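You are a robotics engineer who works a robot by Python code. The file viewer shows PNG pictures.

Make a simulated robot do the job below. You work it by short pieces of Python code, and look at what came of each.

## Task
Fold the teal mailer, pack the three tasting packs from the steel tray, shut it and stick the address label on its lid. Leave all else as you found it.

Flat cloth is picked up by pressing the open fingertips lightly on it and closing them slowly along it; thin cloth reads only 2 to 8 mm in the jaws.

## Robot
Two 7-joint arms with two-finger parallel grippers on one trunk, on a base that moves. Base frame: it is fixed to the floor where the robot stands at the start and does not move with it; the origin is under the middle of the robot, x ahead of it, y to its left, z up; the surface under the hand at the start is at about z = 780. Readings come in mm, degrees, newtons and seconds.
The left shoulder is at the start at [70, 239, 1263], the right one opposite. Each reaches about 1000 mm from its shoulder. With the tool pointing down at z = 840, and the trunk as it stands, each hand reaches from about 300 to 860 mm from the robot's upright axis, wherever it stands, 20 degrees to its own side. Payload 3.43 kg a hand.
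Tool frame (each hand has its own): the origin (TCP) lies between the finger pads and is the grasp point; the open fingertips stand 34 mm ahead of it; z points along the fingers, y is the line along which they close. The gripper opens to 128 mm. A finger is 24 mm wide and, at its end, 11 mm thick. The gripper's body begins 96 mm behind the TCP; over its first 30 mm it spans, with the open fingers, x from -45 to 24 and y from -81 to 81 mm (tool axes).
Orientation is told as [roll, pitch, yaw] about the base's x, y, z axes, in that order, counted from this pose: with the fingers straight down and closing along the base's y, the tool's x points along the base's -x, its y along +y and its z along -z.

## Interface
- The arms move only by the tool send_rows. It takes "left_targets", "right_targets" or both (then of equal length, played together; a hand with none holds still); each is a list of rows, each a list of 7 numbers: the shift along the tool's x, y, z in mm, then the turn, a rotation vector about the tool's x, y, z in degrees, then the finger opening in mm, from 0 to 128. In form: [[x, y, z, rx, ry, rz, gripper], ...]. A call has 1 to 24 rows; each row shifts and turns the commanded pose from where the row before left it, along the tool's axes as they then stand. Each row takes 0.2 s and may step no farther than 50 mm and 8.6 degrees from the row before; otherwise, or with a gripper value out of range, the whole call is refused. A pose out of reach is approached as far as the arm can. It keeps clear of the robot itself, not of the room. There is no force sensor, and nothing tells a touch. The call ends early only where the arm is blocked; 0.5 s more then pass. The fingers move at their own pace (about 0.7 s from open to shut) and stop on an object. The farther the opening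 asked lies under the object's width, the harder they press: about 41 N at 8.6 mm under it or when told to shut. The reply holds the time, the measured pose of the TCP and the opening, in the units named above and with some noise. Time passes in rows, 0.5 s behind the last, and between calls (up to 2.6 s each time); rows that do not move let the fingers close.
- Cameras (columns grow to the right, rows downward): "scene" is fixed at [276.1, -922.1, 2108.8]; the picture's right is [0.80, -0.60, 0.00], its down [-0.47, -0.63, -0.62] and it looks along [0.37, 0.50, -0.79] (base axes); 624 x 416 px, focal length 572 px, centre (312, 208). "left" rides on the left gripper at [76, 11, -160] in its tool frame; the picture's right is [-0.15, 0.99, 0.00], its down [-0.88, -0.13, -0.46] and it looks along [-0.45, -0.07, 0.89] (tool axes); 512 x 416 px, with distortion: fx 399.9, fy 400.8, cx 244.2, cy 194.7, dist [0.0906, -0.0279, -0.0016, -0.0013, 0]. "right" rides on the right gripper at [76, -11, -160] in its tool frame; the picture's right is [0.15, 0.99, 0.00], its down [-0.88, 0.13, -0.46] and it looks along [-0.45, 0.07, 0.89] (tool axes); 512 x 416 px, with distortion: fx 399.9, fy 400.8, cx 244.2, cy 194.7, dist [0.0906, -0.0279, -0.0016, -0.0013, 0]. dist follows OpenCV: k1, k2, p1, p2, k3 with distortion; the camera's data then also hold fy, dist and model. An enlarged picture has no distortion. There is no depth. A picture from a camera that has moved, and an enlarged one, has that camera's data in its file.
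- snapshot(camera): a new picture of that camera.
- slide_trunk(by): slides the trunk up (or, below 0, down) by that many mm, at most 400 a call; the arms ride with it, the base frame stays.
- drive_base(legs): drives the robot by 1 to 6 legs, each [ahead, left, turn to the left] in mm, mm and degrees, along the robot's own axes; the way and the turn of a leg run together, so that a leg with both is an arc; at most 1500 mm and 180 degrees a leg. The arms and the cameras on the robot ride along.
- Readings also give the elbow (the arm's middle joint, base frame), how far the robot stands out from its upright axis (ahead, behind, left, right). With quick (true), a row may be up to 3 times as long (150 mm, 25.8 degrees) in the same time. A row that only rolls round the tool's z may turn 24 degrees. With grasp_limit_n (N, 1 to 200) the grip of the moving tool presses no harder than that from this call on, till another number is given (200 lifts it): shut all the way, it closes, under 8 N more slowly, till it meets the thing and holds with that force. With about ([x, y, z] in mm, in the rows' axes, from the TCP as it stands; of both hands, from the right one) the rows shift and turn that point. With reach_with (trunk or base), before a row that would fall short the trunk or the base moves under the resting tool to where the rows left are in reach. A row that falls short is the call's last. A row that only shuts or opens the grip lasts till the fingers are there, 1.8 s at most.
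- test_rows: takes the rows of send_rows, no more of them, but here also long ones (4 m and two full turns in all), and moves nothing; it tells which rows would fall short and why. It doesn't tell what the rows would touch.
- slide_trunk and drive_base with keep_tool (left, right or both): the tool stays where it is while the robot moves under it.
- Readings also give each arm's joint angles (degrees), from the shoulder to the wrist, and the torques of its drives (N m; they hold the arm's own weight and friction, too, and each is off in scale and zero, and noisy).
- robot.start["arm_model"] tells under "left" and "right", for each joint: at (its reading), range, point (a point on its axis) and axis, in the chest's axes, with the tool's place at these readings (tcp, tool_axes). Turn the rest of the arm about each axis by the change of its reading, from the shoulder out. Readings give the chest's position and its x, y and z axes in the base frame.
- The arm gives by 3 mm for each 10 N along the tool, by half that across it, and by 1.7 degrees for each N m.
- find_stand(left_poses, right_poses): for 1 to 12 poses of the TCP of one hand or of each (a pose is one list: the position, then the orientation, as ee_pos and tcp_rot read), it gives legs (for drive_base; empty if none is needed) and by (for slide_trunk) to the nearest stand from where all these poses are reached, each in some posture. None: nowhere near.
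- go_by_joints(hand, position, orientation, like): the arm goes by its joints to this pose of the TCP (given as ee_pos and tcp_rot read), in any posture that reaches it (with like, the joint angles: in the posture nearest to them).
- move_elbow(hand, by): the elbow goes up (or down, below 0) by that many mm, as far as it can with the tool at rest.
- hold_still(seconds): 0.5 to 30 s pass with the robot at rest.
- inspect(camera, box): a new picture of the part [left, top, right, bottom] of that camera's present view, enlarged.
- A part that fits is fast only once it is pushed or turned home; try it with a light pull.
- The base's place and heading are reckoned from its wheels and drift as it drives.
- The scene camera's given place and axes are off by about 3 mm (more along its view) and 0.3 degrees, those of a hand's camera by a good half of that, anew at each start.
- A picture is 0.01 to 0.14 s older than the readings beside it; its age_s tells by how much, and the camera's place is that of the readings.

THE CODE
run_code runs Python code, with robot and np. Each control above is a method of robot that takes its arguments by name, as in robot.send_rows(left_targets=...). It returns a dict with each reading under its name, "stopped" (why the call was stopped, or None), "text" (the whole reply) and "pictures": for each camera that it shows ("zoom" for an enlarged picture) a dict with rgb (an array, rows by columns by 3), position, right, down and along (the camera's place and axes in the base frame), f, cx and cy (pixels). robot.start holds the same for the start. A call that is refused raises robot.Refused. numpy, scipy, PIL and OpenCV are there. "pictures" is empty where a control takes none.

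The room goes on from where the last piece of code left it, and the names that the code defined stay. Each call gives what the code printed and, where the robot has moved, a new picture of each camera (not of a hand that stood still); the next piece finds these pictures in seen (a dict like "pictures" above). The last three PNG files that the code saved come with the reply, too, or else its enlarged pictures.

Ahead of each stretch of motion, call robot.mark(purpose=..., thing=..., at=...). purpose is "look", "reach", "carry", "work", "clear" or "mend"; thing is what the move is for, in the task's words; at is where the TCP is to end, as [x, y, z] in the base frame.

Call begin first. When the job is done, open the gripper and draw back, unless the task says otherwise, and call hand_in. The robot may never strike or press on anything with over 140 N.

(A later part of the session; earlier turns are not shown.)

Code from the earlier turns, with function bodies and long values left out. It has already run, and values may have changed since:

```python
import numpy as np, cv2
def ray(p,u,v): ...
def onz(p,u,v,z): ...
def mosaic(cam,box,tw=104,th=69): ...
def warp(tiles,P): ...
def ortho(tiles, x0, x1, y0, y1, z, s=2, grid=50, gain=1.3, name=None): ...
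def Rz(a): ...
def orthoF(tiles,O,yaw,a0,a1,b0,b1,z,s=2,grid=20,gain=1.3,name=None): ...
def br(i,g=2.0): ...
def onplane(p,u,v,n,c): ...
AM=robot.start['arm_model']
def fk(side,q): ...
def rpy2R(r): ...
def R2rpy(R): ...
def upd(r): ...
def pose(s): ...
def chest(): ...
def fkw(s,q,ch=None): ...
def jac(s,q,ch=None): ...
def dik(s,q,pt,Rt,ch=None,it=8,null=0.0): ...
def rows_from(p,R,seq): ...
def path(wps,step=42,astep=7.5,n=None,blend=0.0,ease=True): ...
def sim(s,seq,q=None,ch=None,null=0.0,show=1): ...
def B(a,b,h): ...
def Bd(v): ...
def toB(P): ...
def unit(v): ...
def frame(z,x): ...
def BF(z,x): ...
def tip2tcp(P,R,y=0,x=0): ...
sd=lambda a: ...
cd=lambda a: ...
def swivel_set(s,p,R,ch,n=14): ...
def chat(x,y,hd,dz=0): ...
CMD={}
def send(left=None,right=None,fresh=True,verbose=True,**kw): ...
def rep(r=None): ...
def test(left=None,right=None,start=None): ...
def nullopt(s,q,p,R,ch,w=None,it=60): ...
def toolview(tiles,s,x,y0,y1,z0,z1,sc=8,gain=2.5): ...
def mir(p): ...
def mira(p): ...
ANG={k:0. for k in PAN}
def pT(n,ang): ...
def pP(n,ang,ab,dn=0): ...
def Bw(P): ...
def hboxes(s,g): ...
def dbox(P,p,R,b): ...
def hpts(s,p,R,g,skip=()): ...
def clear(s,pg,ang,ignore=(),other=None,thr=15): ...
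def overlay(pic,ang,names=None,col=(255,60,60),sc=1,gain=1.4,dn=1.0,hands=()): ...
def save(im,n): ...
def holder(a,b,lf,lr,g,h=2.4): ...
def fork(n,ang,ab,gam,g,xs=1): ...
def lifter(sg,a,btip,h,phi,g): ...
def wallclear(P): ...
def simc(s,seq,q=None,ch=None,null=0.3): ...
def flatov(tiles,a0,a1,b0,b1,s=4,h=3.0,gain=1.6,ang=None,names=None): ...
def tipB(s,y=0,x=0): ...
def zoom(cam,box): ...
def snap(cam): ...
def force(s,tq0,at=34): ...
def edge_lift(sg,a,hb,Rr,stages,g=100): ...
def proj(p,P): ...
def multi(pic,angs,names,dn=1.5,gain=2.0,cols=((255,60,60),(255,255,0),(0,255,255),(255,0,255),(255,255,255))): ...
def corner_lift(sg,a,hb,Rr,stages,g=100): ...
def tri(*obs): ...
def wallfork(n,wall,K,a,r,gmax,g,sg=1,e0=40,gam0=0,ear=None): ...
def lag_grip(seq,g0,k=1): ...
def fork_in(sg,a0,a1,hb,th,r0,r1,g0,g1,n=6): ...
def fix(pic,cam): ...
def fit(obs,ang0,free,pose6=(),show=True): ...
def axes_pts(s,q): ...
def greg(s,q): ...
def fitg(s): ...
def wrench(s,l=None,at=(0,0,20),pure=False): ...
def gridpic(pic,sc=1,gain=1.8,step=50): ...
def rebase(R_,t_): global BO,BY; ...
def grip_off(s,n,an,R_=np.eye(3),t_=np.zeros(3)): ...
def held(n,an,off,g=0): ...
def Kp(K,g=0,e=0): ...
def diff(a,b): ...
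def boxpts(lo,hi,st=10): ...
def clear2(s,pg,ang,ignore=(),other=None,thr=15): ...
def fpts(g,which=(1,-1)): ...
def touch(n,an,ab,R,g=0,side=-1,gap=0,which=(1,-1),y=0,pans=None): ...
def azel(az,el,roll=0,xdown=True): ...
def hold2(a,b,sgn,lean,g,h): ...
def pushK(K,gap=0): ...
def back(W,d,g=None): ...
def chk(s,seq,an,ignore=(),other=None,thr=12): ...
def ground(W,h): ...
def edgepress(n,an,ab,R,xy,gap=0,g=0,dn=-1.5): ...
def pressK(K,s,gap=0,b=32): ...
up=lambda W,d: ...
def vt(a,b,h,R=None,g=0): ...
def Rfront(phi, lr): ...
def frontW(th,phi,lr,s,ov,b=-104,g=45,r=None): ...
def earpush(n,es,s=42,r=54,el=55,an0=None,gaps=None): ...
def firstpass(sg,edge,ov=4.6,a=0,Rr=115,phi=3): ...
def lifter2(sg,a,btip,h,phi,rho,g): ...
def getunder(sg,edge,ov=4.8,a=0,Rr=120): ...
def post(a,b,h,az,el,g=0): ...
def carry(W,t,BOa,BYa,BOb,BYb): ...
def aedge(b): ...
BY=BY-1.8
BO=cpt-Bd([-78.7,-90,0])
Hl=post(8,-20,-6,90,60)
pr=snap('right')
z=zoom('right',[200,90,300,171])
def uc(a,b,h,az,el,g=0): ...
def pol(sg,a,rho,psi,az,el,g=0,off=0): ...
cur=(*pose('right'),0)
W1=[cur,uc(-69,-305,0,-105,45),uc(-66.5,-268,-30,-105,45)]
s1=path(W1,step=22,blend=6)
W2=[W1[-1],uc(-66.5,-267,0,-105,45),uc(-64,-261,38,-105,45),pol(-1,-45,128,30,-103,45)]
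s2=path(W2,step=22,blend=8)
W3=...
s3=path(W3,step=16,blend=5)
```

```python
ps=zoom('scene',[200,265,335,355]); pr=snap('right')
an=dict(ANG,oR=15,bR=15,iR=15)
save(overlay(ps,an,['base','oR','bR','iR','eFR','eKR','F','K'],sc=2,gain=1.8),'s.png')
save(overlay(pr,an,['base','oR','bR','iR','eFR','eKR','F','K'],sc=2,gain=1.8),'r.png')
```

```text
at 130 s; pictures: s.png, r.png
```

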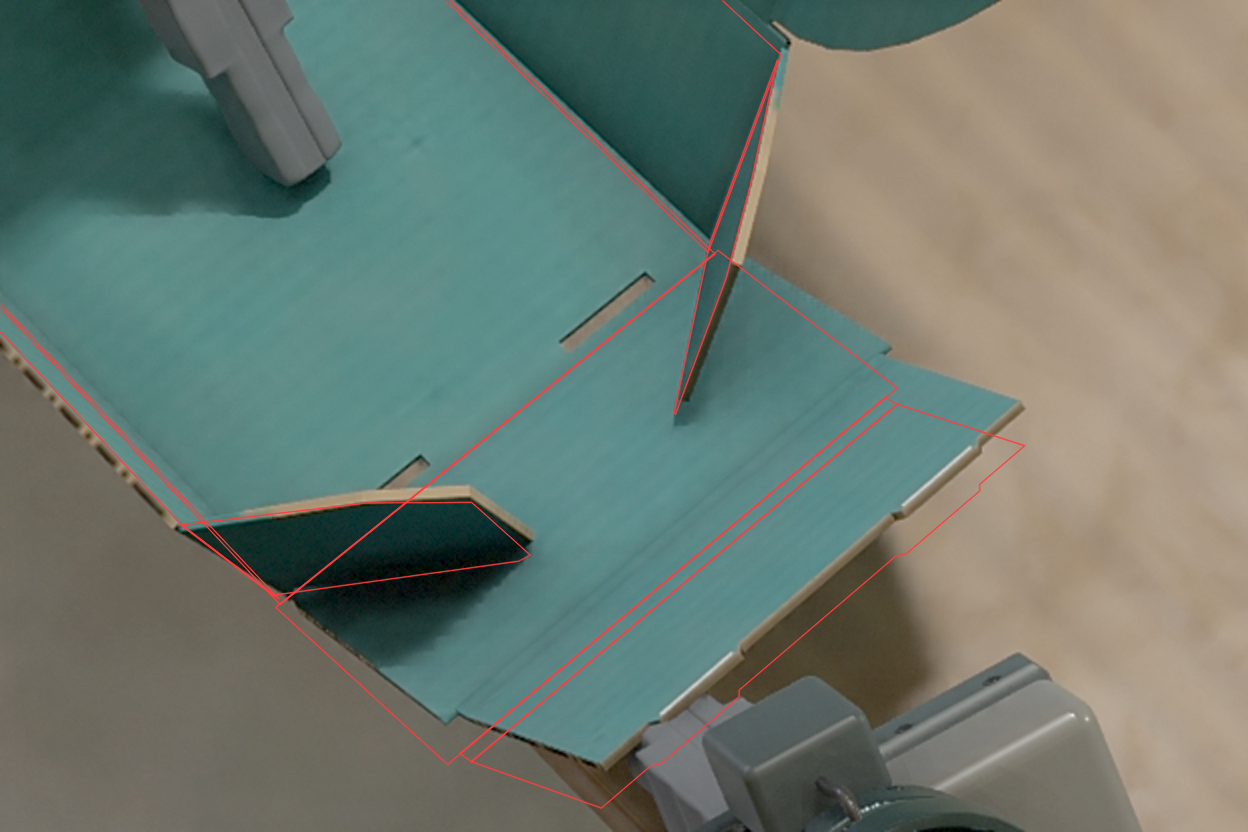

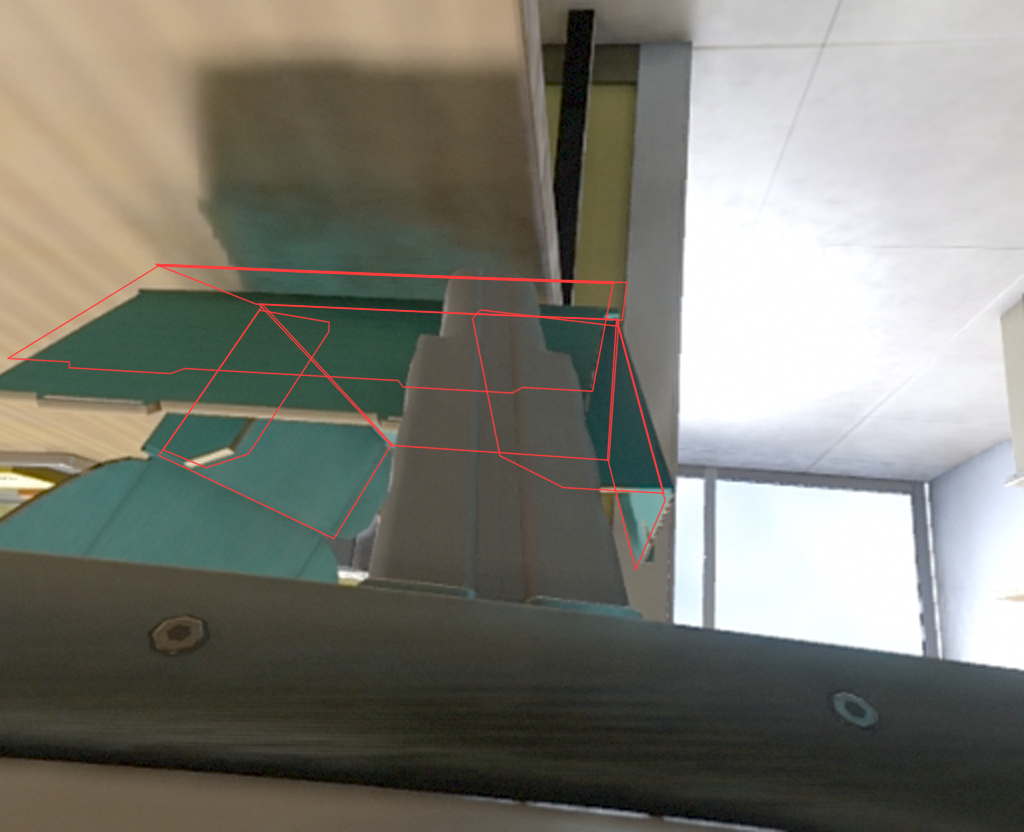

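```python
cur=CMD['right']
W3=[cur,pol(-1,-24,100,36,-100,45),pol(-1,-6,72,45,-97,45,off=2),pol(-1,2,68,60,-96,45,off=3),pol(-1,3,68,75,-96,45,off=3),pol(-1,3,68,90,-96,45,off=3)]
s3=path(W3,step=16,blend=5)
print(len(s3))
r=send(right=s3,fresh=False)
print(wrench('right',pure=True),wrench('left',pure=True))
ps=zoom('scene',[190,235,325,325]); pr=snap('right')
an=dict(ANG,oR=90,bR=0,iR=0,eFR=90,eKR=90)
save(overlay(ps,an,['base','oR','bR','iR','eFR','eKR','F','K'],sc=2,gain=1.8),'s.png')
save(overlay(pr,an,['base','oR','bR','iR','eFR','eKR','F','K'],sc=2,gain=1.8),'r.png')
```

```text
10
t 132.0 stopped None
["right joints allow a turn about the tool's z of: [150.0, -310.0]"]
left [ 581.  -144.8  818.3] B [10.9 -2.6 38.3] rpy [0.4, -30.9, -83.2] g 0.1 err [2.9 0.4 8.9] 1.0deg 
   q [26.5, 35.6, -44.3, 116.9, 60.0, -79.4, -28.5] el [348.9, 228.0, 948.4] tq [8.37, 6.14, 1.74, 1.53, -0.45, -1.14, 0.02]
right [ 588.5 -299.7  866.9] B [  -0.4 -157.3   86.9] rpy [0.4, -45.2, 90.8] g 0.0 err [-0.   0.6  1.8] 0.4deg 
   q [85.5, 40.3, -122.6, 112.8, -77.7, 17.3, 141.1] el [504.4, -736.1, 1214.8] tq [24.4, -1.06, 10.03, 2.42, 0.14, -1.32, -0.01]
base [90.1, -245.1, -0.4] chest [97.0, -239.9, 1259.7]
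(array([0.4, 1.1, 2.2]), array([-0., -0.,  0.])) (array([  0. ,  -5.5, -16.9]), array([-0.,  0.,  0.]))
at 132 s; pictures: scene, right, s.png, r.png
```

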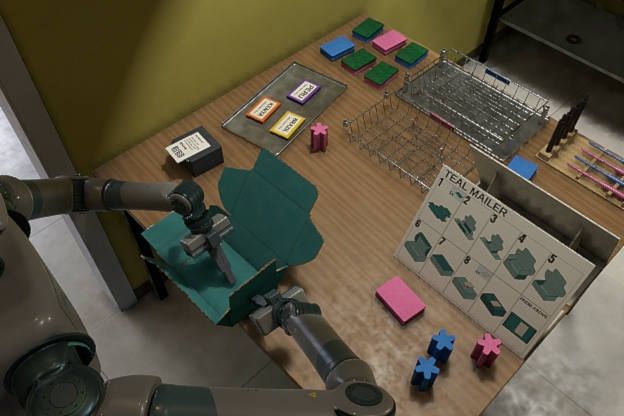

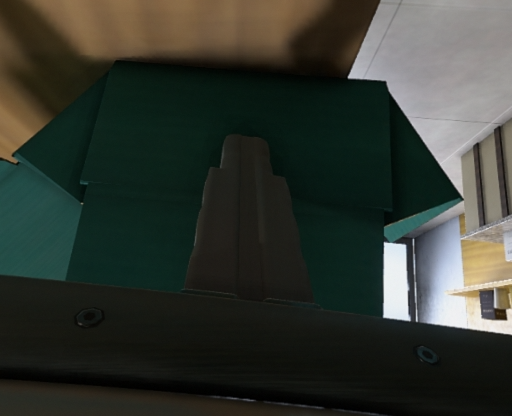

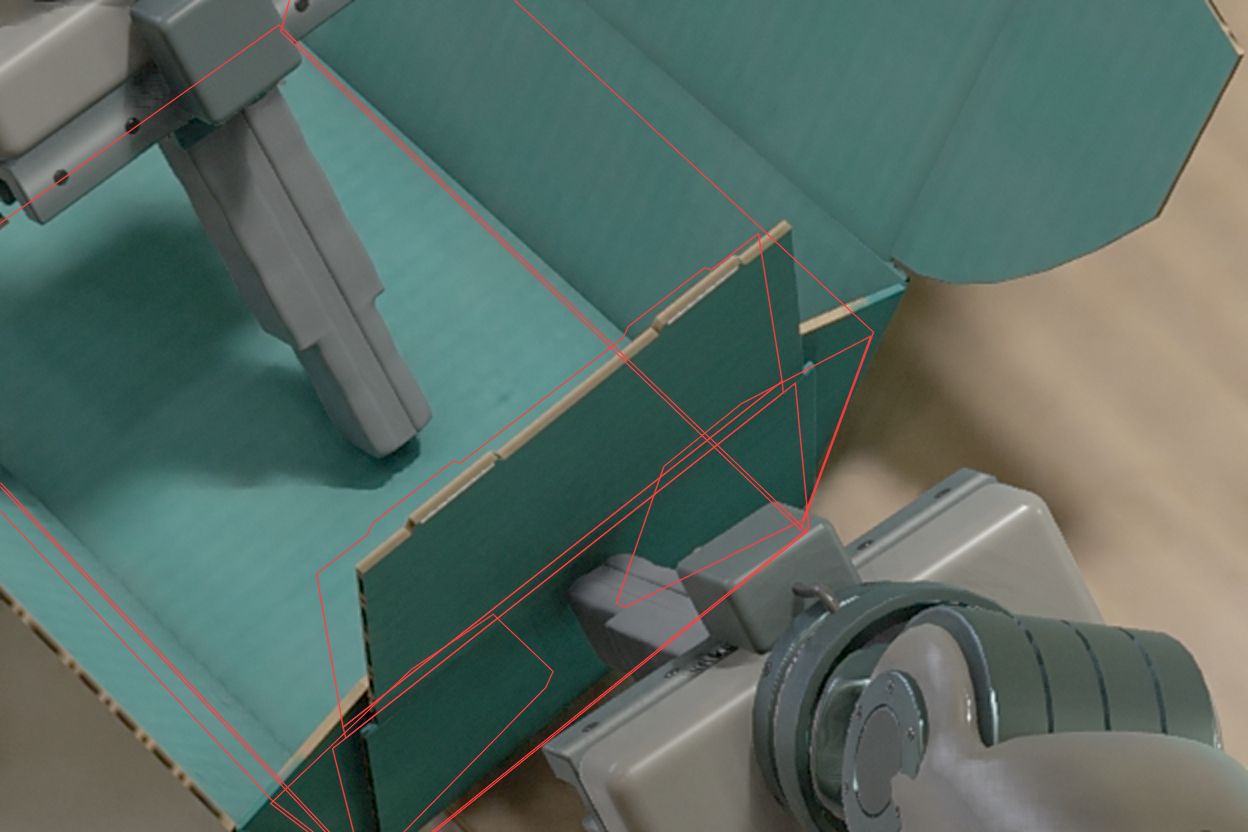

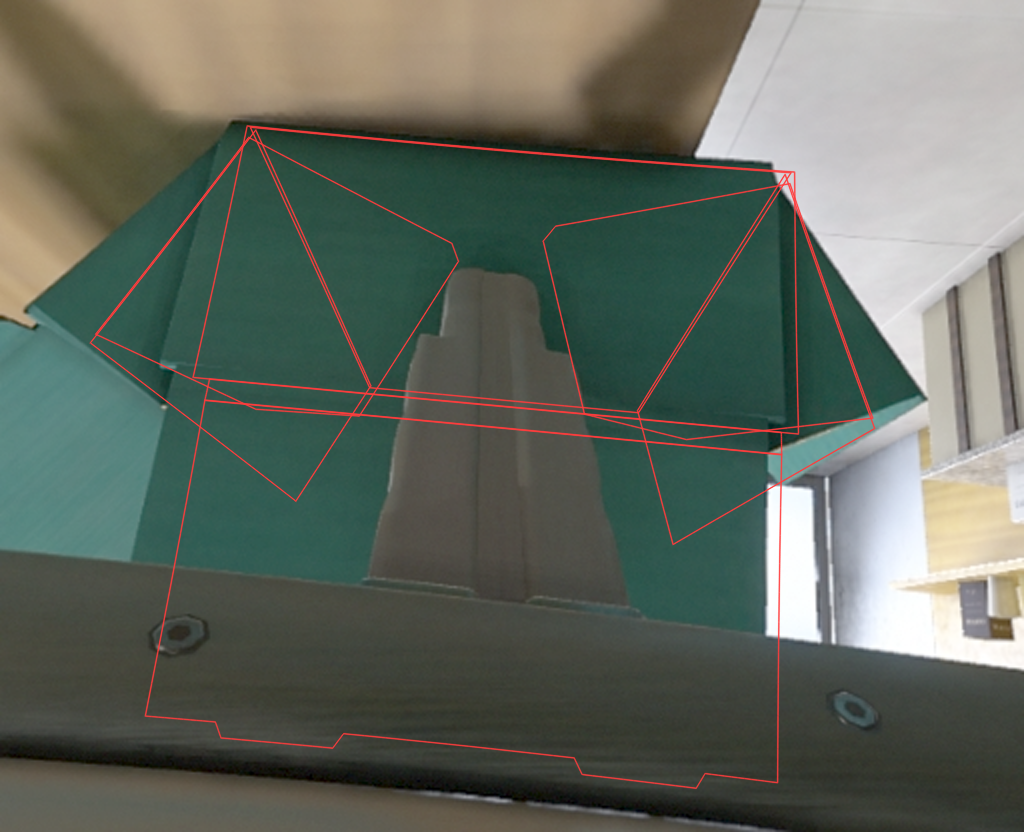

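```python
obs=[(pr,27/2,311/2,'K',(156,-121.5),-1.5),(pr,925/2,398/2,'F',(-157,-121.5),-1.5),
(pr,160/2,365/2,'oR',(80.7,-201.5),-1.5),(pr,785/2,420/2,'oR',(-80.7,-201.5),-1.5),(pr,232/2,122/2,'oR',(80.7,-122.5),-1.5),(pr,772/2,163/2,'oR',(-80.7,-122.5),-1.5),
(ps,790/2,228/2,'iR',(73.3,-284.5),-1.5),(ps,362/2,572/2,'iR',(-73.3,-284.5),-1.5),(ps,905/2,285/2,'K',(156,-121.5),-1.5)]
an,R_,t_=fit(obs,dict(ANG,oR=88,eFR=90,eKR=90),['K','F','oR','bR'],['a','b','rz'])
pl=snap('left')
save(overlay(pl,an,['base','oR','bR','iR','eFR','eKR','F','K'],sc=2,gain=1.8),'l.png')
```

```text
{'K': 55.2, 'F': 59.6, 'oR': 83.9, 'bR': 6.8, 'a': 2.4, 'b': 3.5, 'rz': 2.1} res [1.7 0.2 0.4 0.8 2.9 0.7 0.9 1.7 2.6]
at 132 s; pictures: l.png
```

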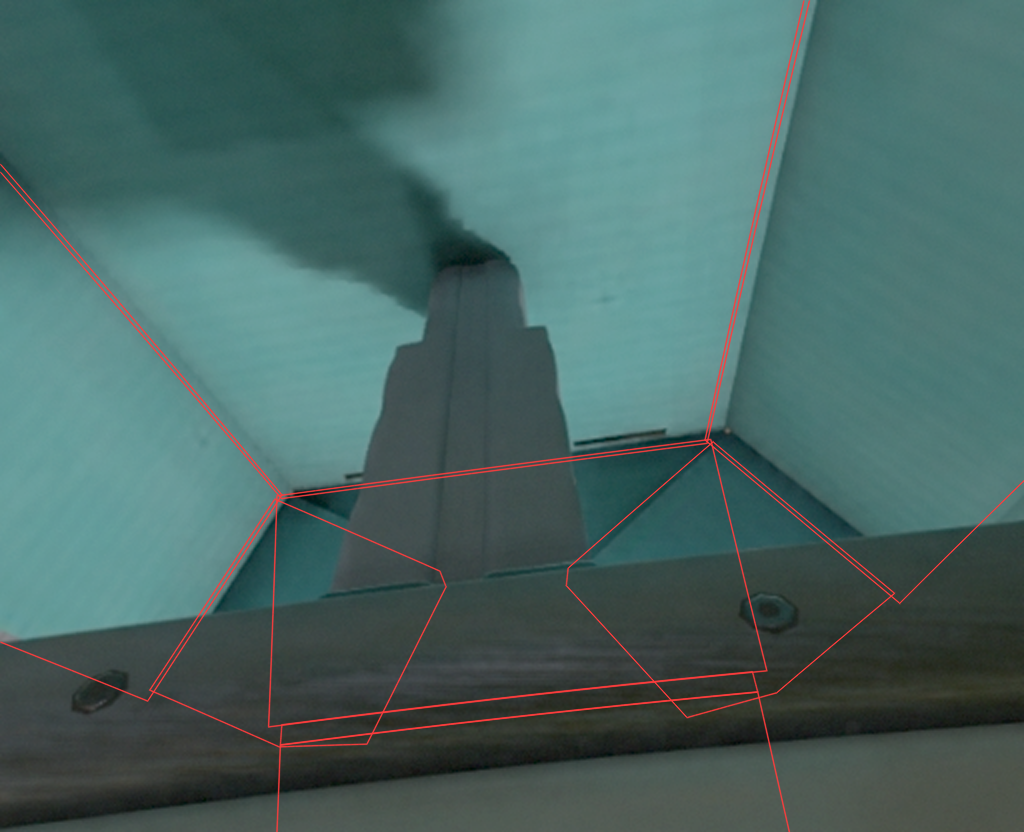

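```python
rebase(R_,t_); ANG.update(K=55.2,F=59.6,oR=85,bR=3,eFR=88,eKR=88)
print(tipB('left'),tipB('right',x=-12))
cur=CMD['right']
W4=[cur,pol(-1,5,68,100,-96,45,off=3),pol(-1,6,68,112,-96,45,off=3),pol(-1,6,68,124,-96,45,off=3)]
s4=path(W4,step=12,blend=3)
print(len(s4))
r=send(right=s4,fresh=False)
print(wrench('right',pure=True),wrench('left',pure=True))
ps=zoom('scene',[190,235,325,325]); pr=snap('right')
an=dict(ANG,oR=122,bR=0,iR=0,eFR=120,eKR=120)
save(overlay(ps,an,['base','oR','bR','iR','eFR','eKR','F','K'],sc=2,gain=1.8),'s.png')
save(overlay(pr,an,['base','oR','bR','iR','eFR','eKR','F','K'],sc=2,gain=1.8),'r.png')
```

```text
[  7.80697601 -23.88877612   9.12650416] [  -4.22700811 -128.31122934   71.45786953]
5
t 133.6 stopped None
["right joints allow a turn about the tool's z of: [160.0, -320.0]"]
left [ 581.  -144.8  818.3] B [ 8.2 -6.4 38.3] rpy [0.5, -30.7, -83.3] g 0.1 err [2.9 0.3 8.9] 0.8deg 
   q [26.5, 35.6, -44.3, 116.9, 59.9, -79.5, -28.5] el [348.9, 228.0, 948.4] tq [7.64, 4.86, 1.28, 1.51, -0.29, -1.0, -0.03]
right [ 592.6 -259.5  857.5] B [   1.7 -121.5   77.5] rpy [0.6, -44.8, 92.8] g 0.0 err [-0.9 -2.2  2.4] 0.5deg 
   q [84.7, 34.0, -122.3, 109.6, -77.9, 16.9, 142.9] el [531.1, -701.2, 1209.3] tq [24.68, -3.86, 11.32, 1.05, 0.14, -2.23, 0.09]
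base [90.1, -245.2, -0.4] chest [97.5, -243.6, 1259.5]
(array([ 4.7,  7.9, -2.7]), array([-0.,  0., -0.])) (array([ -0.5,  -7.3, -18.3]), array([-0., -0., -0.]))
at 135 s; pictures: scene, right, s.png, r.png
```

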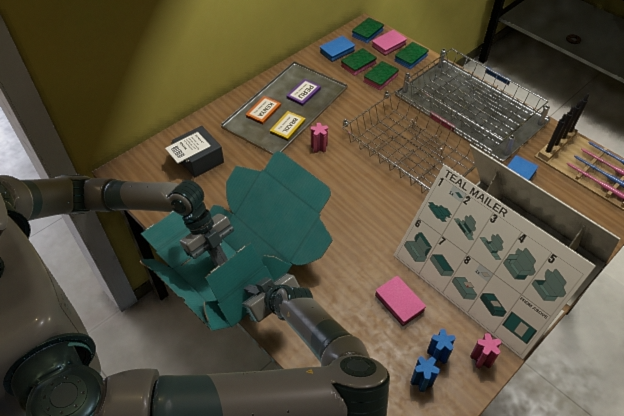

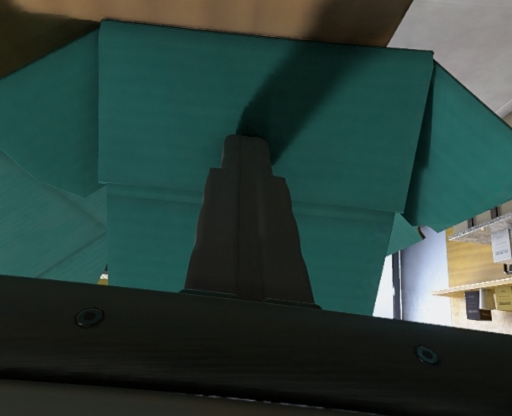

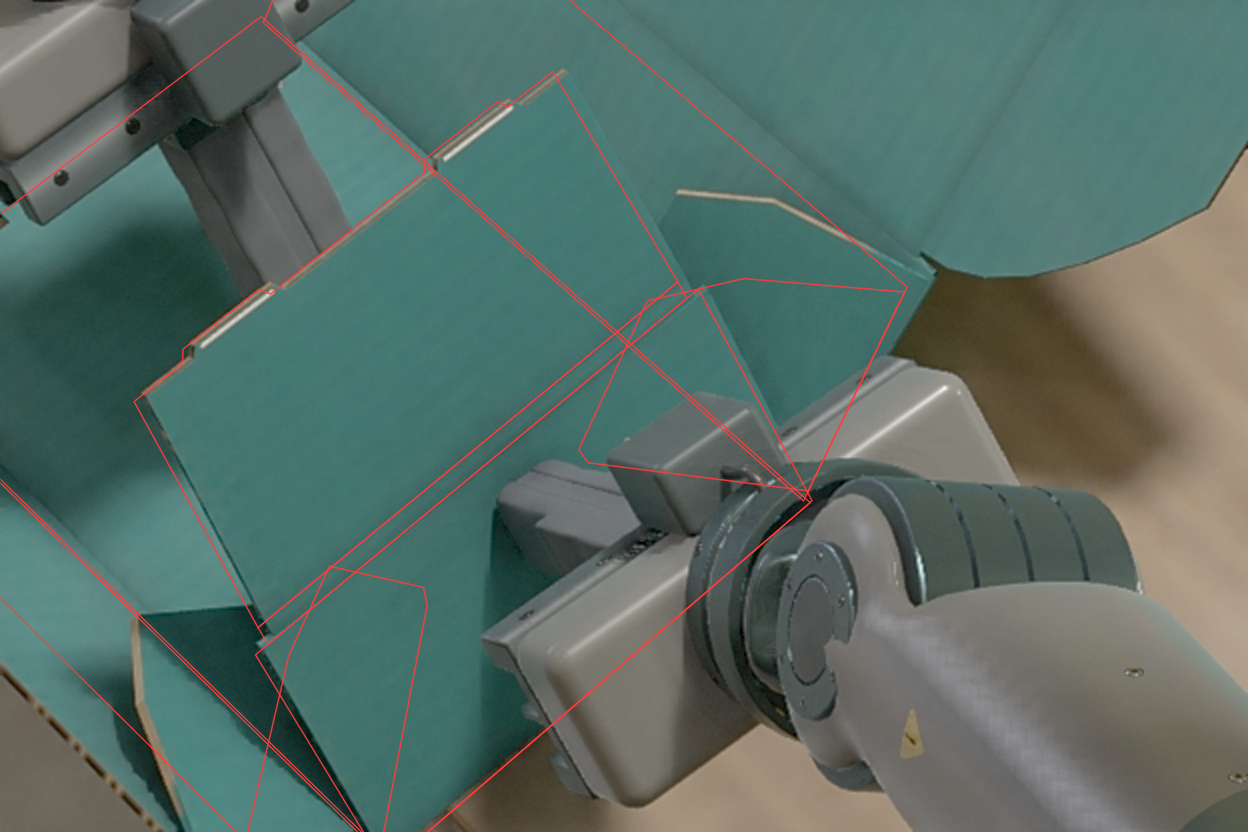

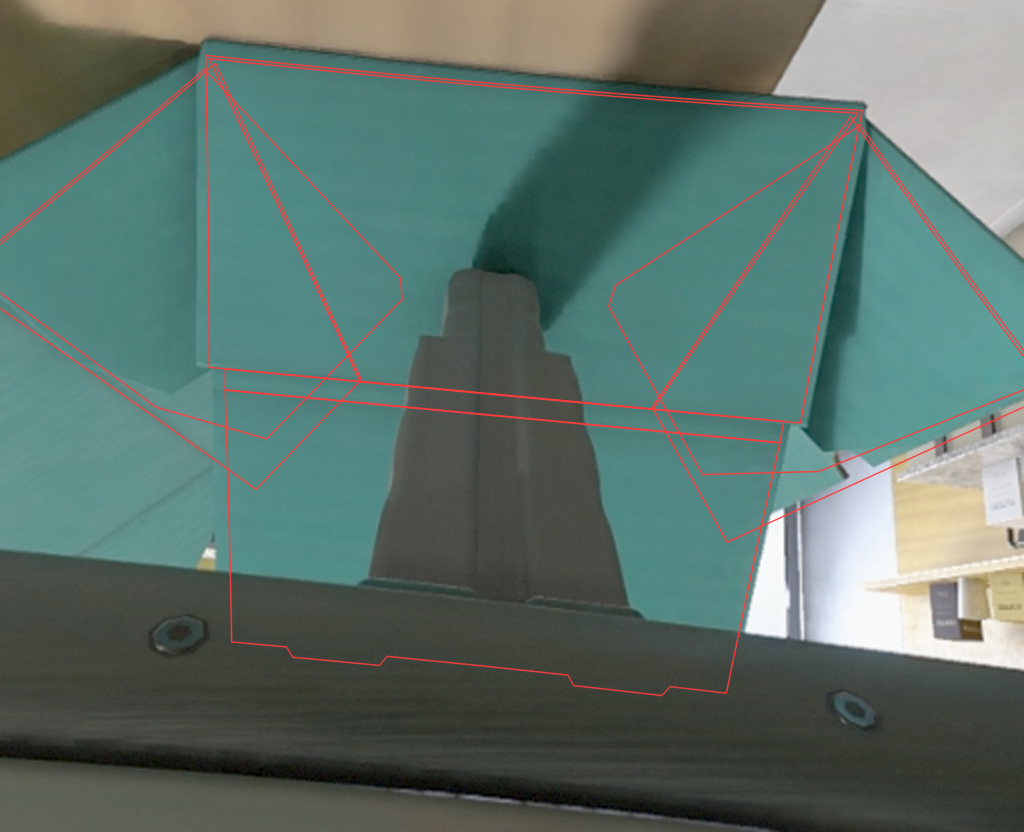

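```python
cur=CMD['right']
W5=[cur,uc(4,-120,66,-96,45),uc(2,-182,58,-96,45),uc(0,-262,130,-96,47),uc(0,-245,195,-94,55)]
s5=path(W5,step=34,blend=18)
print(len(s5)); sim('right',s5,show=3,null=0.3)
robot.mark(purpose='clear',thing='right side panel of the teal mailer',at=[float(x) for x in s5[-1][0]])
r=send(right=s5,fresh=False)
print(wrench('left',pure=True))
ps=zoom('scene',[170,205,350,355]); pr=snap('right')
an=dict(ANG,oR=57,bR=0,iR=0,eFR=75,eKR=75,K=58,F=62)
save(overlay(ps,an,['base','oR','bR','iR','eFR','eKR','F','K'],sc=2,gain=1.8),'s.png')
save(overlay(pr,an,['base','oR','bR','iR','eFR','eKR','F','K'],sc=2,gain=1.8),'r.png')
```

```text
10
0 [ 595. -275.  859.] el [ 512. -723. 1188.] q [  81.   37. -117.  109.  -79.   22.  141.] err 0.1
3 [ 605. -361.  863.] el [ 439. -793. 1145.] q [ 68.  50. -97. 108. -75.  38. 127.] err 0.0
6 [ 614. -425.  926.] el [ 396. -830. 1156.] q [ 66.  58. -83. 110. -73.  52. 125.] err 0.0
9 [ 613. -411.  996.] el [ 423. -817. 1178.] q [ 71.  55. -76. 115. -79.  65. 139.] err 0.0
t 137.2 stopped None
["right joints allow a turn about the tool's z of: [60.0, -310.0]"]
left [ 581.1 -144.8  818.3] B [ 8.3 -6.4 38.3] rpy [0.4, -30.8, -83.2] g 0.1 err [3.  0.3 8.9] 0.9deg 
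   q [26.5, 35.6, -44.3, 116.9, 60.0, -79.4, -28.5] el [348.9, 228.0, 948.4] tq [8.95, 5.82, 1.49, 1.77, -0.34, -1.19, 0.04]
right [ 614.7 -410.7  998.3] B [-2.000e-01 -2.743e+02  2.183e+02] rpy [0.3, -34.9, 94.8] g 0.0 err [ 1.8 -0.1  2.3] 0.3deg 
   q [97.8, 53.9, -111.7, 115.4, -66.3, 47.3, 132.6] el [437.7, -812.3, 1284.3] tq [21.83, -2.5, 9.61, -0.09, 0.37, -0.49, -0.02]
base [90.1, -245.2, -0.4] chest [97.6, -243.1, 1259.5]
(array([ -0.7,  -5.4, -16.4]), array([0., 0., 0.]))
at 137 s; pictures: scene, right, s.png, r.png
```

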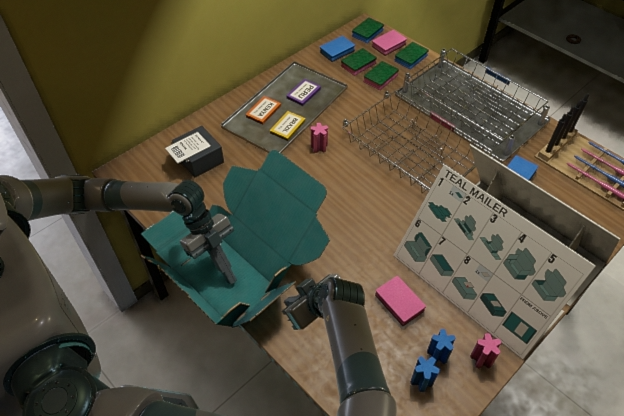

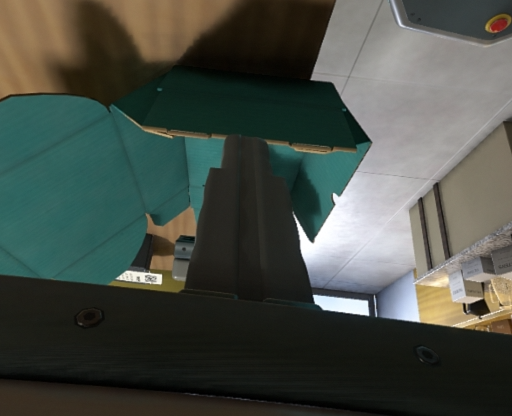

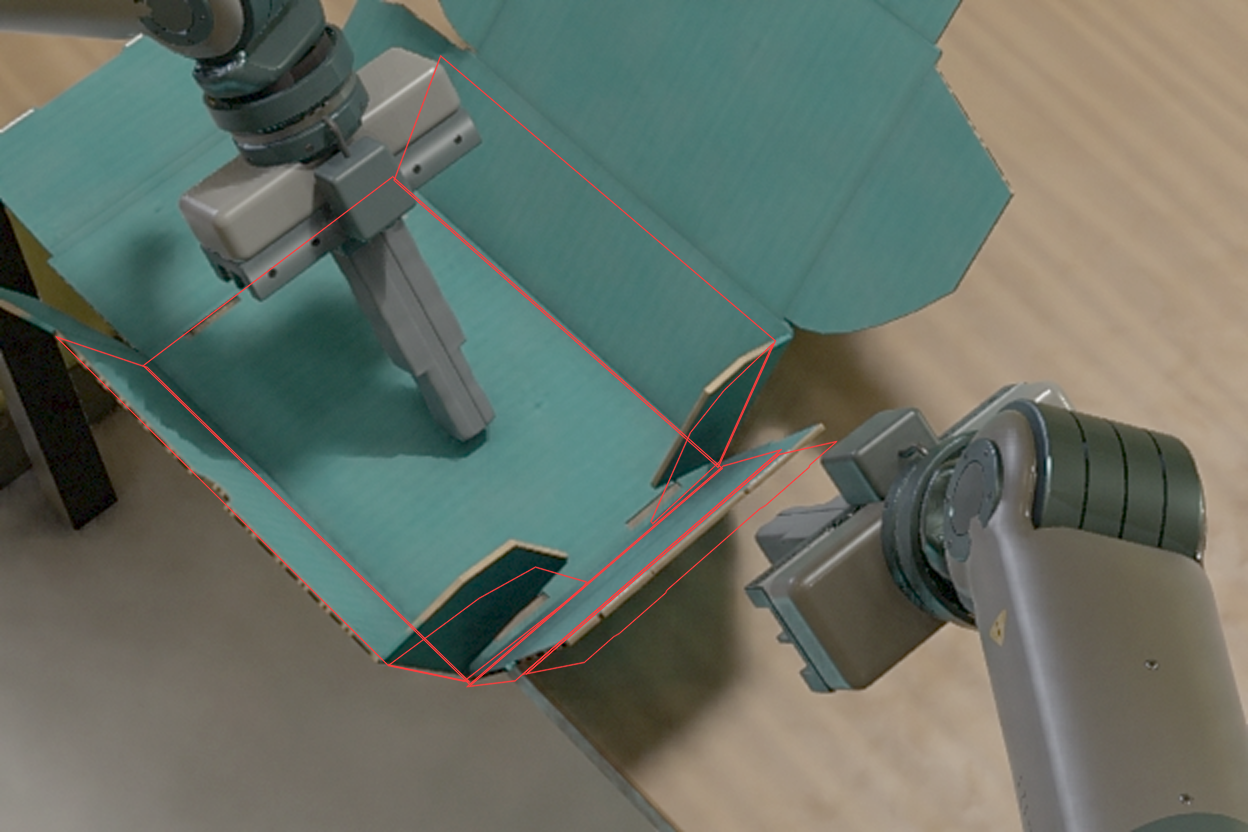

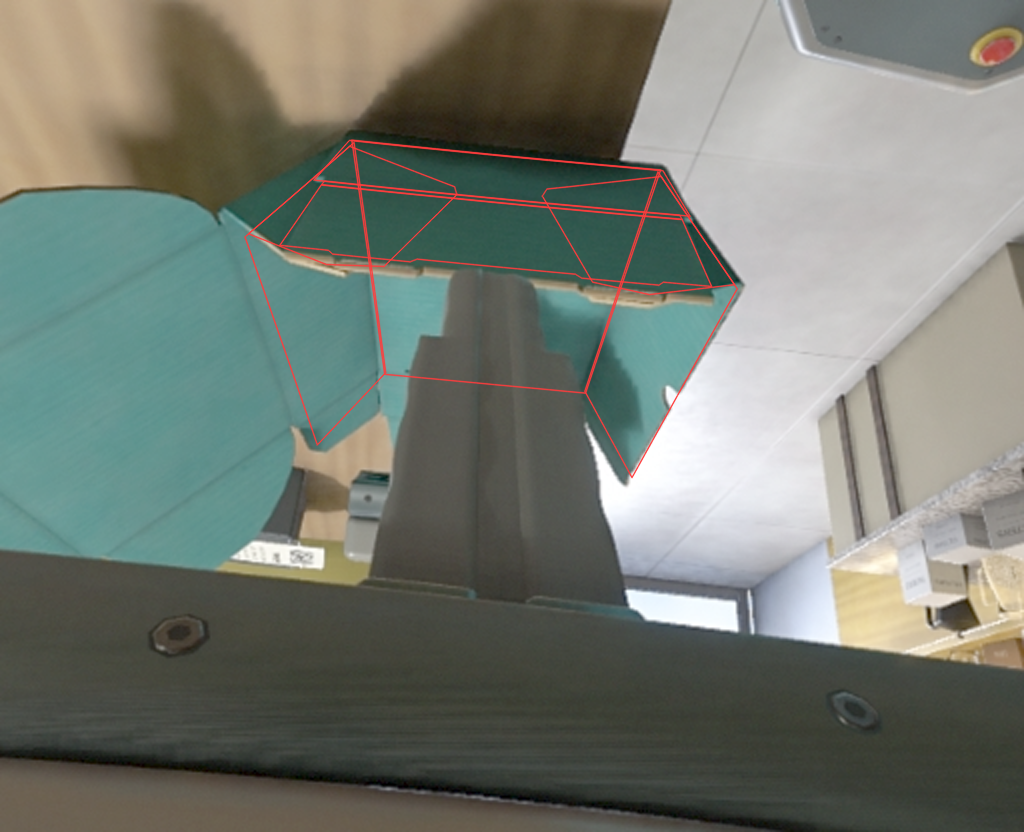

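```python
obs=[(pr,222/2,210/2,'K',(156,-121.5),-1.5),(pr,743/2,287/2,'F',(-157,-121.5),-1.5),
(pr,320/2,179/2,'oR',(80.7,-201.5),-1.5),(pr,686/2,218/2,'oR',(-80.7,-201.5),-1.5),(pr,350/2,132/2,'oR',(80.7,-122.5),-1.5),(pr,665/2,165/2,'oR',(-80.7,-122.5),-1.5),
(pr,713/2,298/2,'iR',(-73.3,-284.5),0),(ps,822/2,426/2,'iR',(73.3,-284.5),0),(ps,792/2,335/2,'K',(156,-121.5),-1.5),(ps,385/2,662/2,'F',(-157,-121.5),-1.5),
(ps,707/2,392/2,'eKR',(151,-170),0),(ps,655/2,486/2,'eKR',(86,-195),0),(ps,467/2,578/2,'eFR',(-151,-170),0),(ps,513/2,542/2,'eFR',(-139,-195),0),(ps,566/2,556/2,'eFR',(-86,-195),0),
(ps,1012/2,194/2,'dR',(279,-181),0),(ps,957/2,290/2,'dR',(223,-181),0),(ps,938/2,55/2,'lid',(307,-112.5),0),(ps,48/2,258/2,'oL',(-80.7,201.5),1.5)]
an,R_,t_=fit(obs,dict(ANG,oR=60,eFR=82,eKR=82,K=50),['K','F','oR','bR','eKR','eFR','lid','dR'],['a','b','rz'])
rebase(R_,t_);ANG.update(an);print(BO,BY)
ps2=zoom('scene',[130,140,350,345]);pl=snap('left')
save(overlay(ps2,ANG,sc=2,gain=1.8),'s.png');save(overlay(pl,ANG,sc=2,gain=1.8),'l.png')
print(aedge(280),aedge(-122))
```

```text
{'K': 52.7, 'F': 61.8, 'oR': 58.5, 'bR': 1.7, 'eKR': 81.4, 'eFR': 86.1, 'lid': -8.0, 'dR': -5.7, 'a': 1.9, 'b': 1.5, 'rz': -0.6} res [ 6.3  2.2  2.9  0.6  2.1  2.6  3.2  2.5  2.4  2.  13.1  7.6  1.1  1.1
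  0.4  2.9  3.8  4.1  3.1]
[ 573.49144298 -137.931642    780.        ] 8.41013080017083
-51.3 -59.8
at 137 s; pictures: s.png, l.png
```

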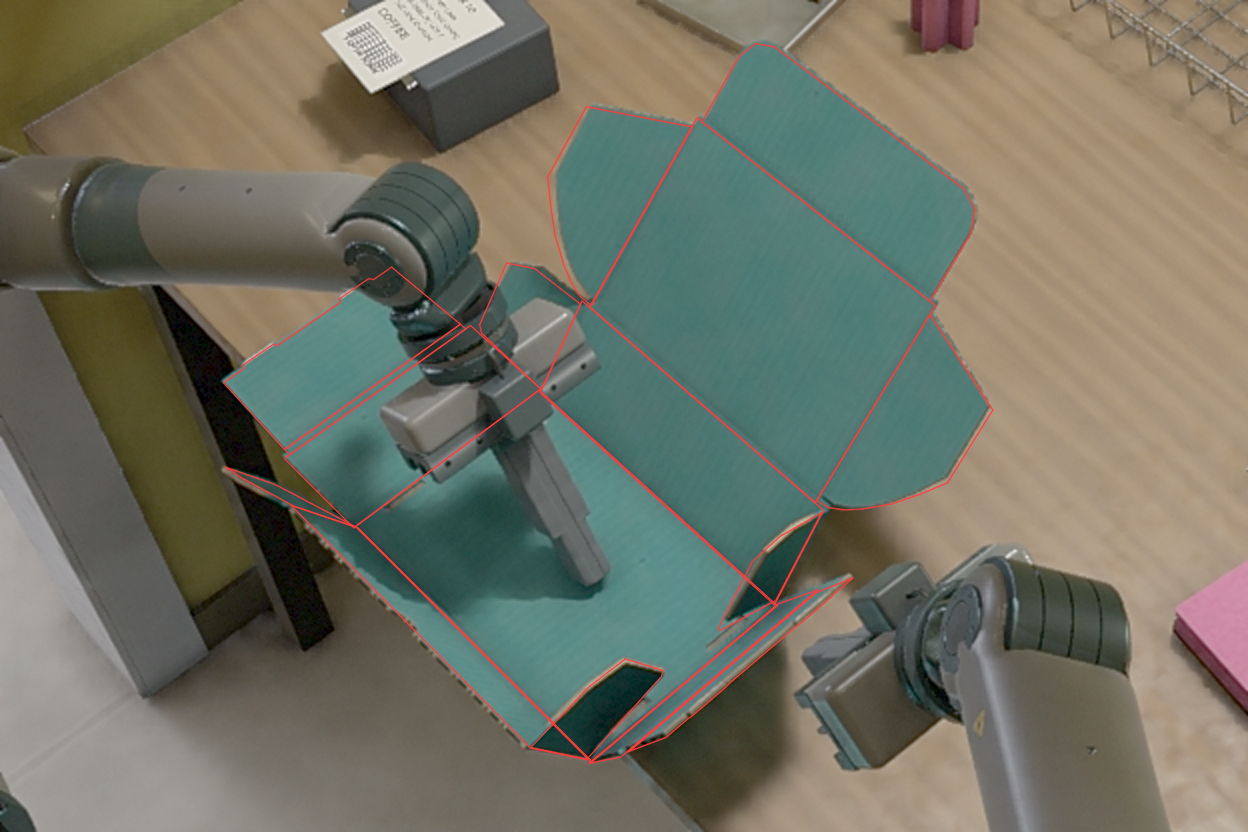

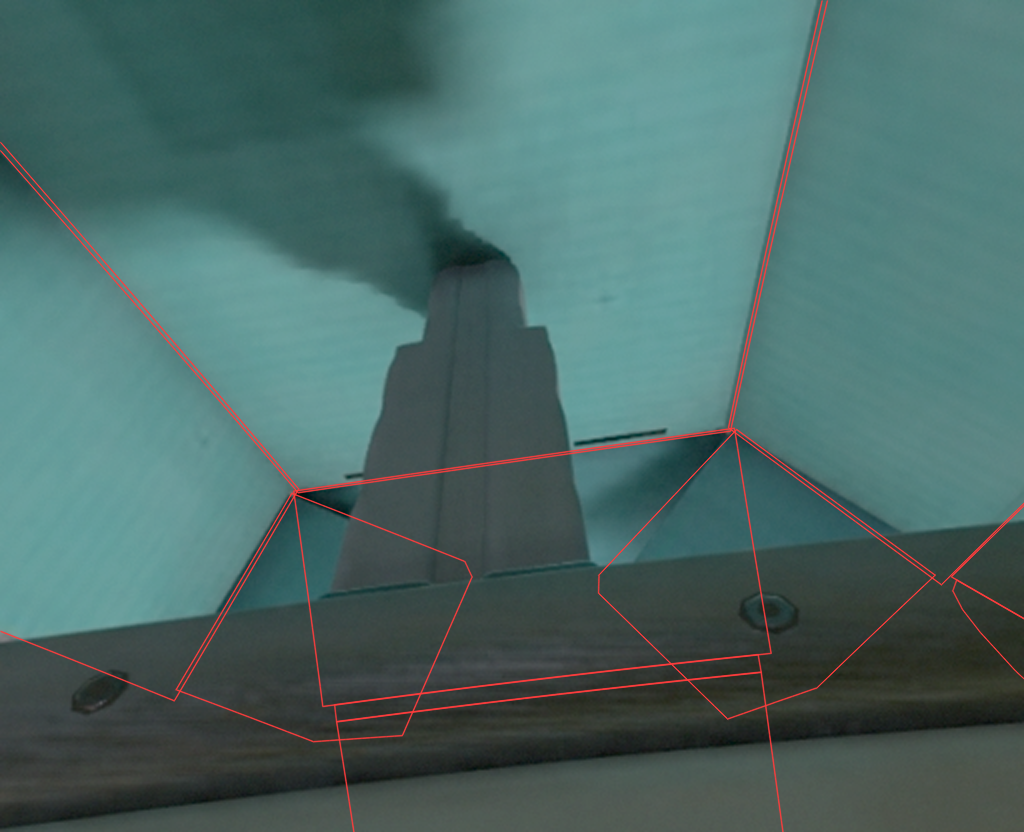

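```python
pz=zoom('scene',[190,235,325,325])
obs=[(pz,678/2,191/2,'eKR',(139,-195),0),(pz,773/2,200/2,'eKR',(151,-170),0),(pz,935/2,270/2,'K',(156,-121.5),-1.5),(pz,137/2,705/2,'eFR',(-151,-170),0),(pz,135/2,616/2,'eFR',(-139,-195),0),(pz,566/2,72/2,'iR',(73.3,-284.5),0),(pz,143/2,395/2,'iR',(-73.3,-284.5),0)]
fit(obs,dict(ANG,oR=122,eKR=130,eFR=130,K=45,F=45),['K','F','eKR','eFR','oR'])
pz=zoom('scene',[225,255,295,330]);save(overlay(pz,ANG,sc=2,gain=1.8),'s.png')
pz2=zoom('scene',[135,150,265,285]);save(overlay(pz2,ANG,sc=2,gain=1.8),'s2.png')
print(AM['left']['range'],AM['right']['range'])
```

```text
{'K': 47.5, 'F': 50.6, 'eKR': 158.7, 'eFR': 160.2, 'oR': 119.4} res [1.  1.3 4.  2.6 2.3 0.5 0.6]
[[-66.0, 170.0], [-23.0, 147.0], [-147.0, 147.0], [2.0, 144.0], [-164.0, 164.0], [-115.0, 115.0], [-172.0, 172.0]] [[-66.0, 170.0], [-23.0, 147.0], [-147.0, 147.0], [2.0, 144.0], [-164.0, 164.0], [-115.0, 115.0], [-172.0, 172.0]]
at 137 s; pictures: s.png, s2.png
```

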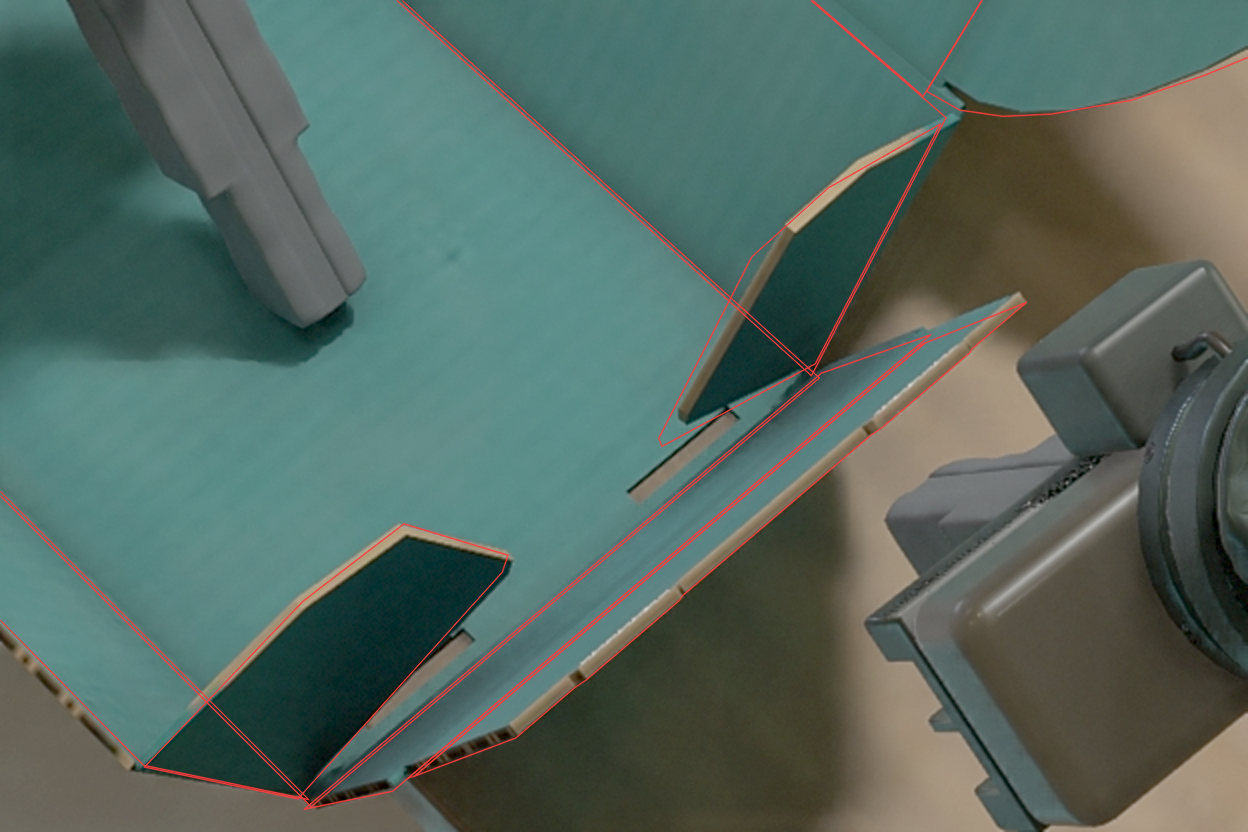

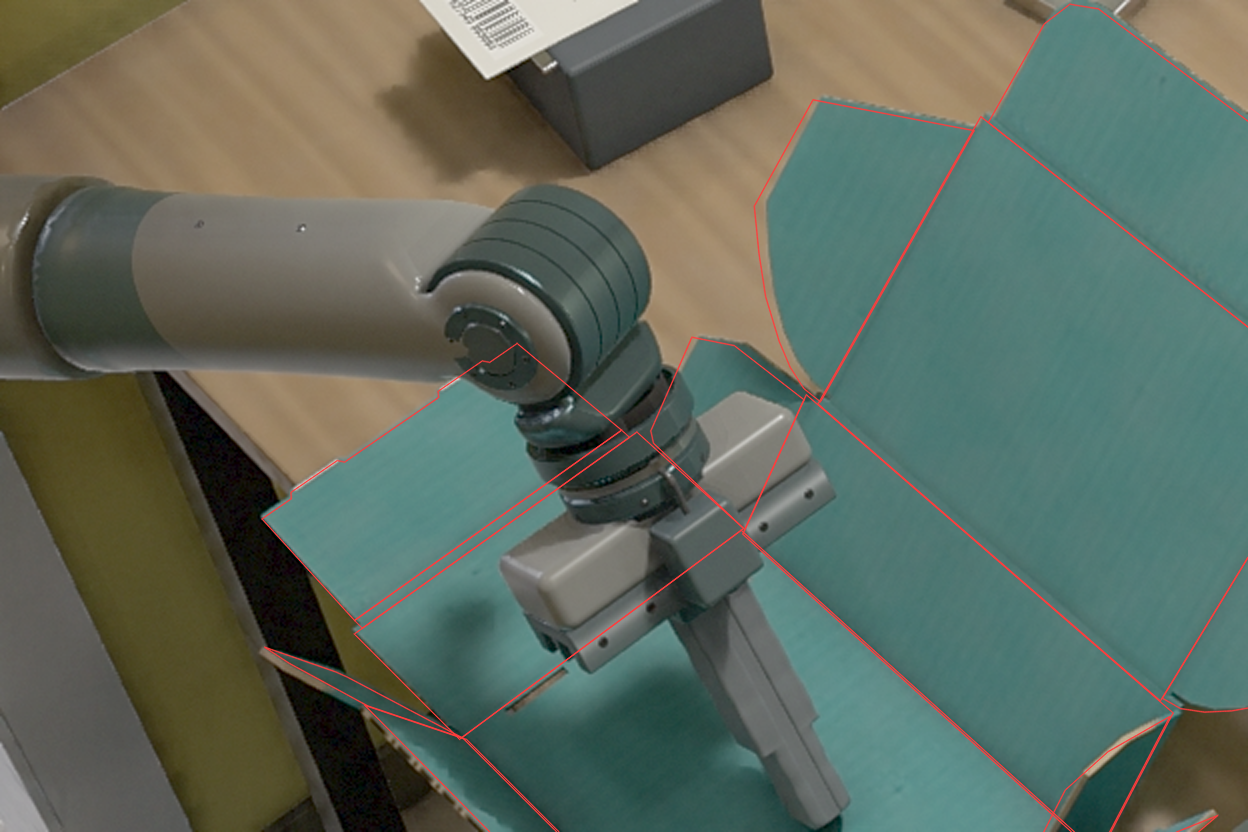

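```python
ANG.update(K=48.5,lid=-3,dR=-3,eKR=83,eKL=0,eFL=-12)
def earsweep(n,es,az0=90,az1=90,el=55,an0=None,s0=50,s1=28,r0=54,r1=60,gap0=7):
    sg=1 if n[-1]=='L' else -1;sa=1 if n[1]=='K' else -1;out=[];A=[]
    for i,e in enumerate(es):
        t=np.clip((e-40)/100,0,1);an=dict(an0 or ANG);an[n]=e;A.append(an)
        R=azel(az0+(az1-az0)*np.clip((e-10)/110,0,1),el)
        out.append(touch(n,an,(sa*(79.3+s0+(s1-s0)*t),sg*(120.5+r0+(r1-r0)*t)),R,gap=gap0 if i==0 else 0))
    return out,A
es=[0,12,32,52,72,92,112,130,146,158]
SK,AK=earsweep('eKL',es,90,100)
for w in SK: print(toB(w[0]+w[1]@[0,0,34]).round(),end=' ')
print();chk('left',SK,AK,ignore=('eKL',))
an1=dict(ANG,eKL=85)
SF,AF=earsweep('eFL',[-12,2,24,46,68,90,110,128,145,158],90,88,an0=an1)
for w in SF: print(toB(w[0]+w[1]@[0,0,34]).round(),end=' ')
print();chk('left',SF,AF,ignore=('eFL',))
Hr=post(0,-12,-5,-90,84)
chk('right',[Hr],ANG,ignore=('base',),other=SK[-1])
curL=(*pose('left'),0);curR=(*pose('right'),0)
LW=[curL,back(curL,50),post(30,90,125,90,58),back(SK[0],115),back(SK[0],50),SK[0]]
RW=[curR,post(0,-170,200,-92,65),post(0,-45,150,-90,80),up(Hr,45),Hr]
sl=path(LW,step=40,blend=25);n=len(sl)
sr=path(RW,n=n,blend=25)
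print(n);chk('left',sl,ANG,other=sr);chk('right',sr,ANG)
print(simc('left',sl+SK)[:3]);sim('right',sr,show=4,null=.3)
print(test(left=sl,right=sr))
```

```text
[139. 175.  15.] [123. 179.  30.] [104. 177.  46.] [ 86. 168.  59.] [ 71. 152.  66.] [ 62. 131.  68.] [ 58. 108.  66.] [60. 90. 59.] [67. 76. 50.] [75. 68. 43.] 
  left 0 [139. 175.  15.] {'table': 8.5, 'disp': ('cam', 25)}
[-139.  167.   26.] [-121.  175.   36.] [-99. 178.  48.] [-78. 171.  57.] [-60. 156.  62.] [-47. 132.  63.] [-44. 112.  60.] [-46.  94.  54.] [-53.  78.  47.] [-64.  69.  42.] 
  right 0 [ -0. -12.  -4.] {'table': -5.0}
13
  left 11 [139. 185.  30.] {'eKL': ('f-', 5.5)}
  left 12 [139. 174.  15.] {'eKL': ('f-', 5.5), 'table': 8.5, 'disp': ('cam', 25)}
  right 11 [ -0. -12.  11.] {'base': ('f+', 8.6), 'table': 9.8}
  right 12 [ -0. -12.  -4.] {'base': ('f-', -4.7), 'table': -5.0}
(64, np.float64(0.1), array([ 40.,  55., -58., 112.,  75., -57., -26.]))
0 [ 612. -392. 1002.] el [ 451. -802. 1266.] q [  93.   52. -104.  116.  -73.   52.  140.] err 0.1
4 [ 592. -266.  995.] el [ 545. -676. 1227.] q [ 85.  30. -91. 117. -91.  71. 168.] err 0.0
8 [ 579. -174.  920.] el [ 579. -545. 1178.] q [  79.   12.  -94.  106. -101.   79.  172.] err 0.0
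12 [ 576. -153.  810.] el [ 554. -512. 1085.] q [  66.    8.  -95.   97. -113.   79.  172.] err 0.0
every row is in reach
at 137 s; pictures: scene
```

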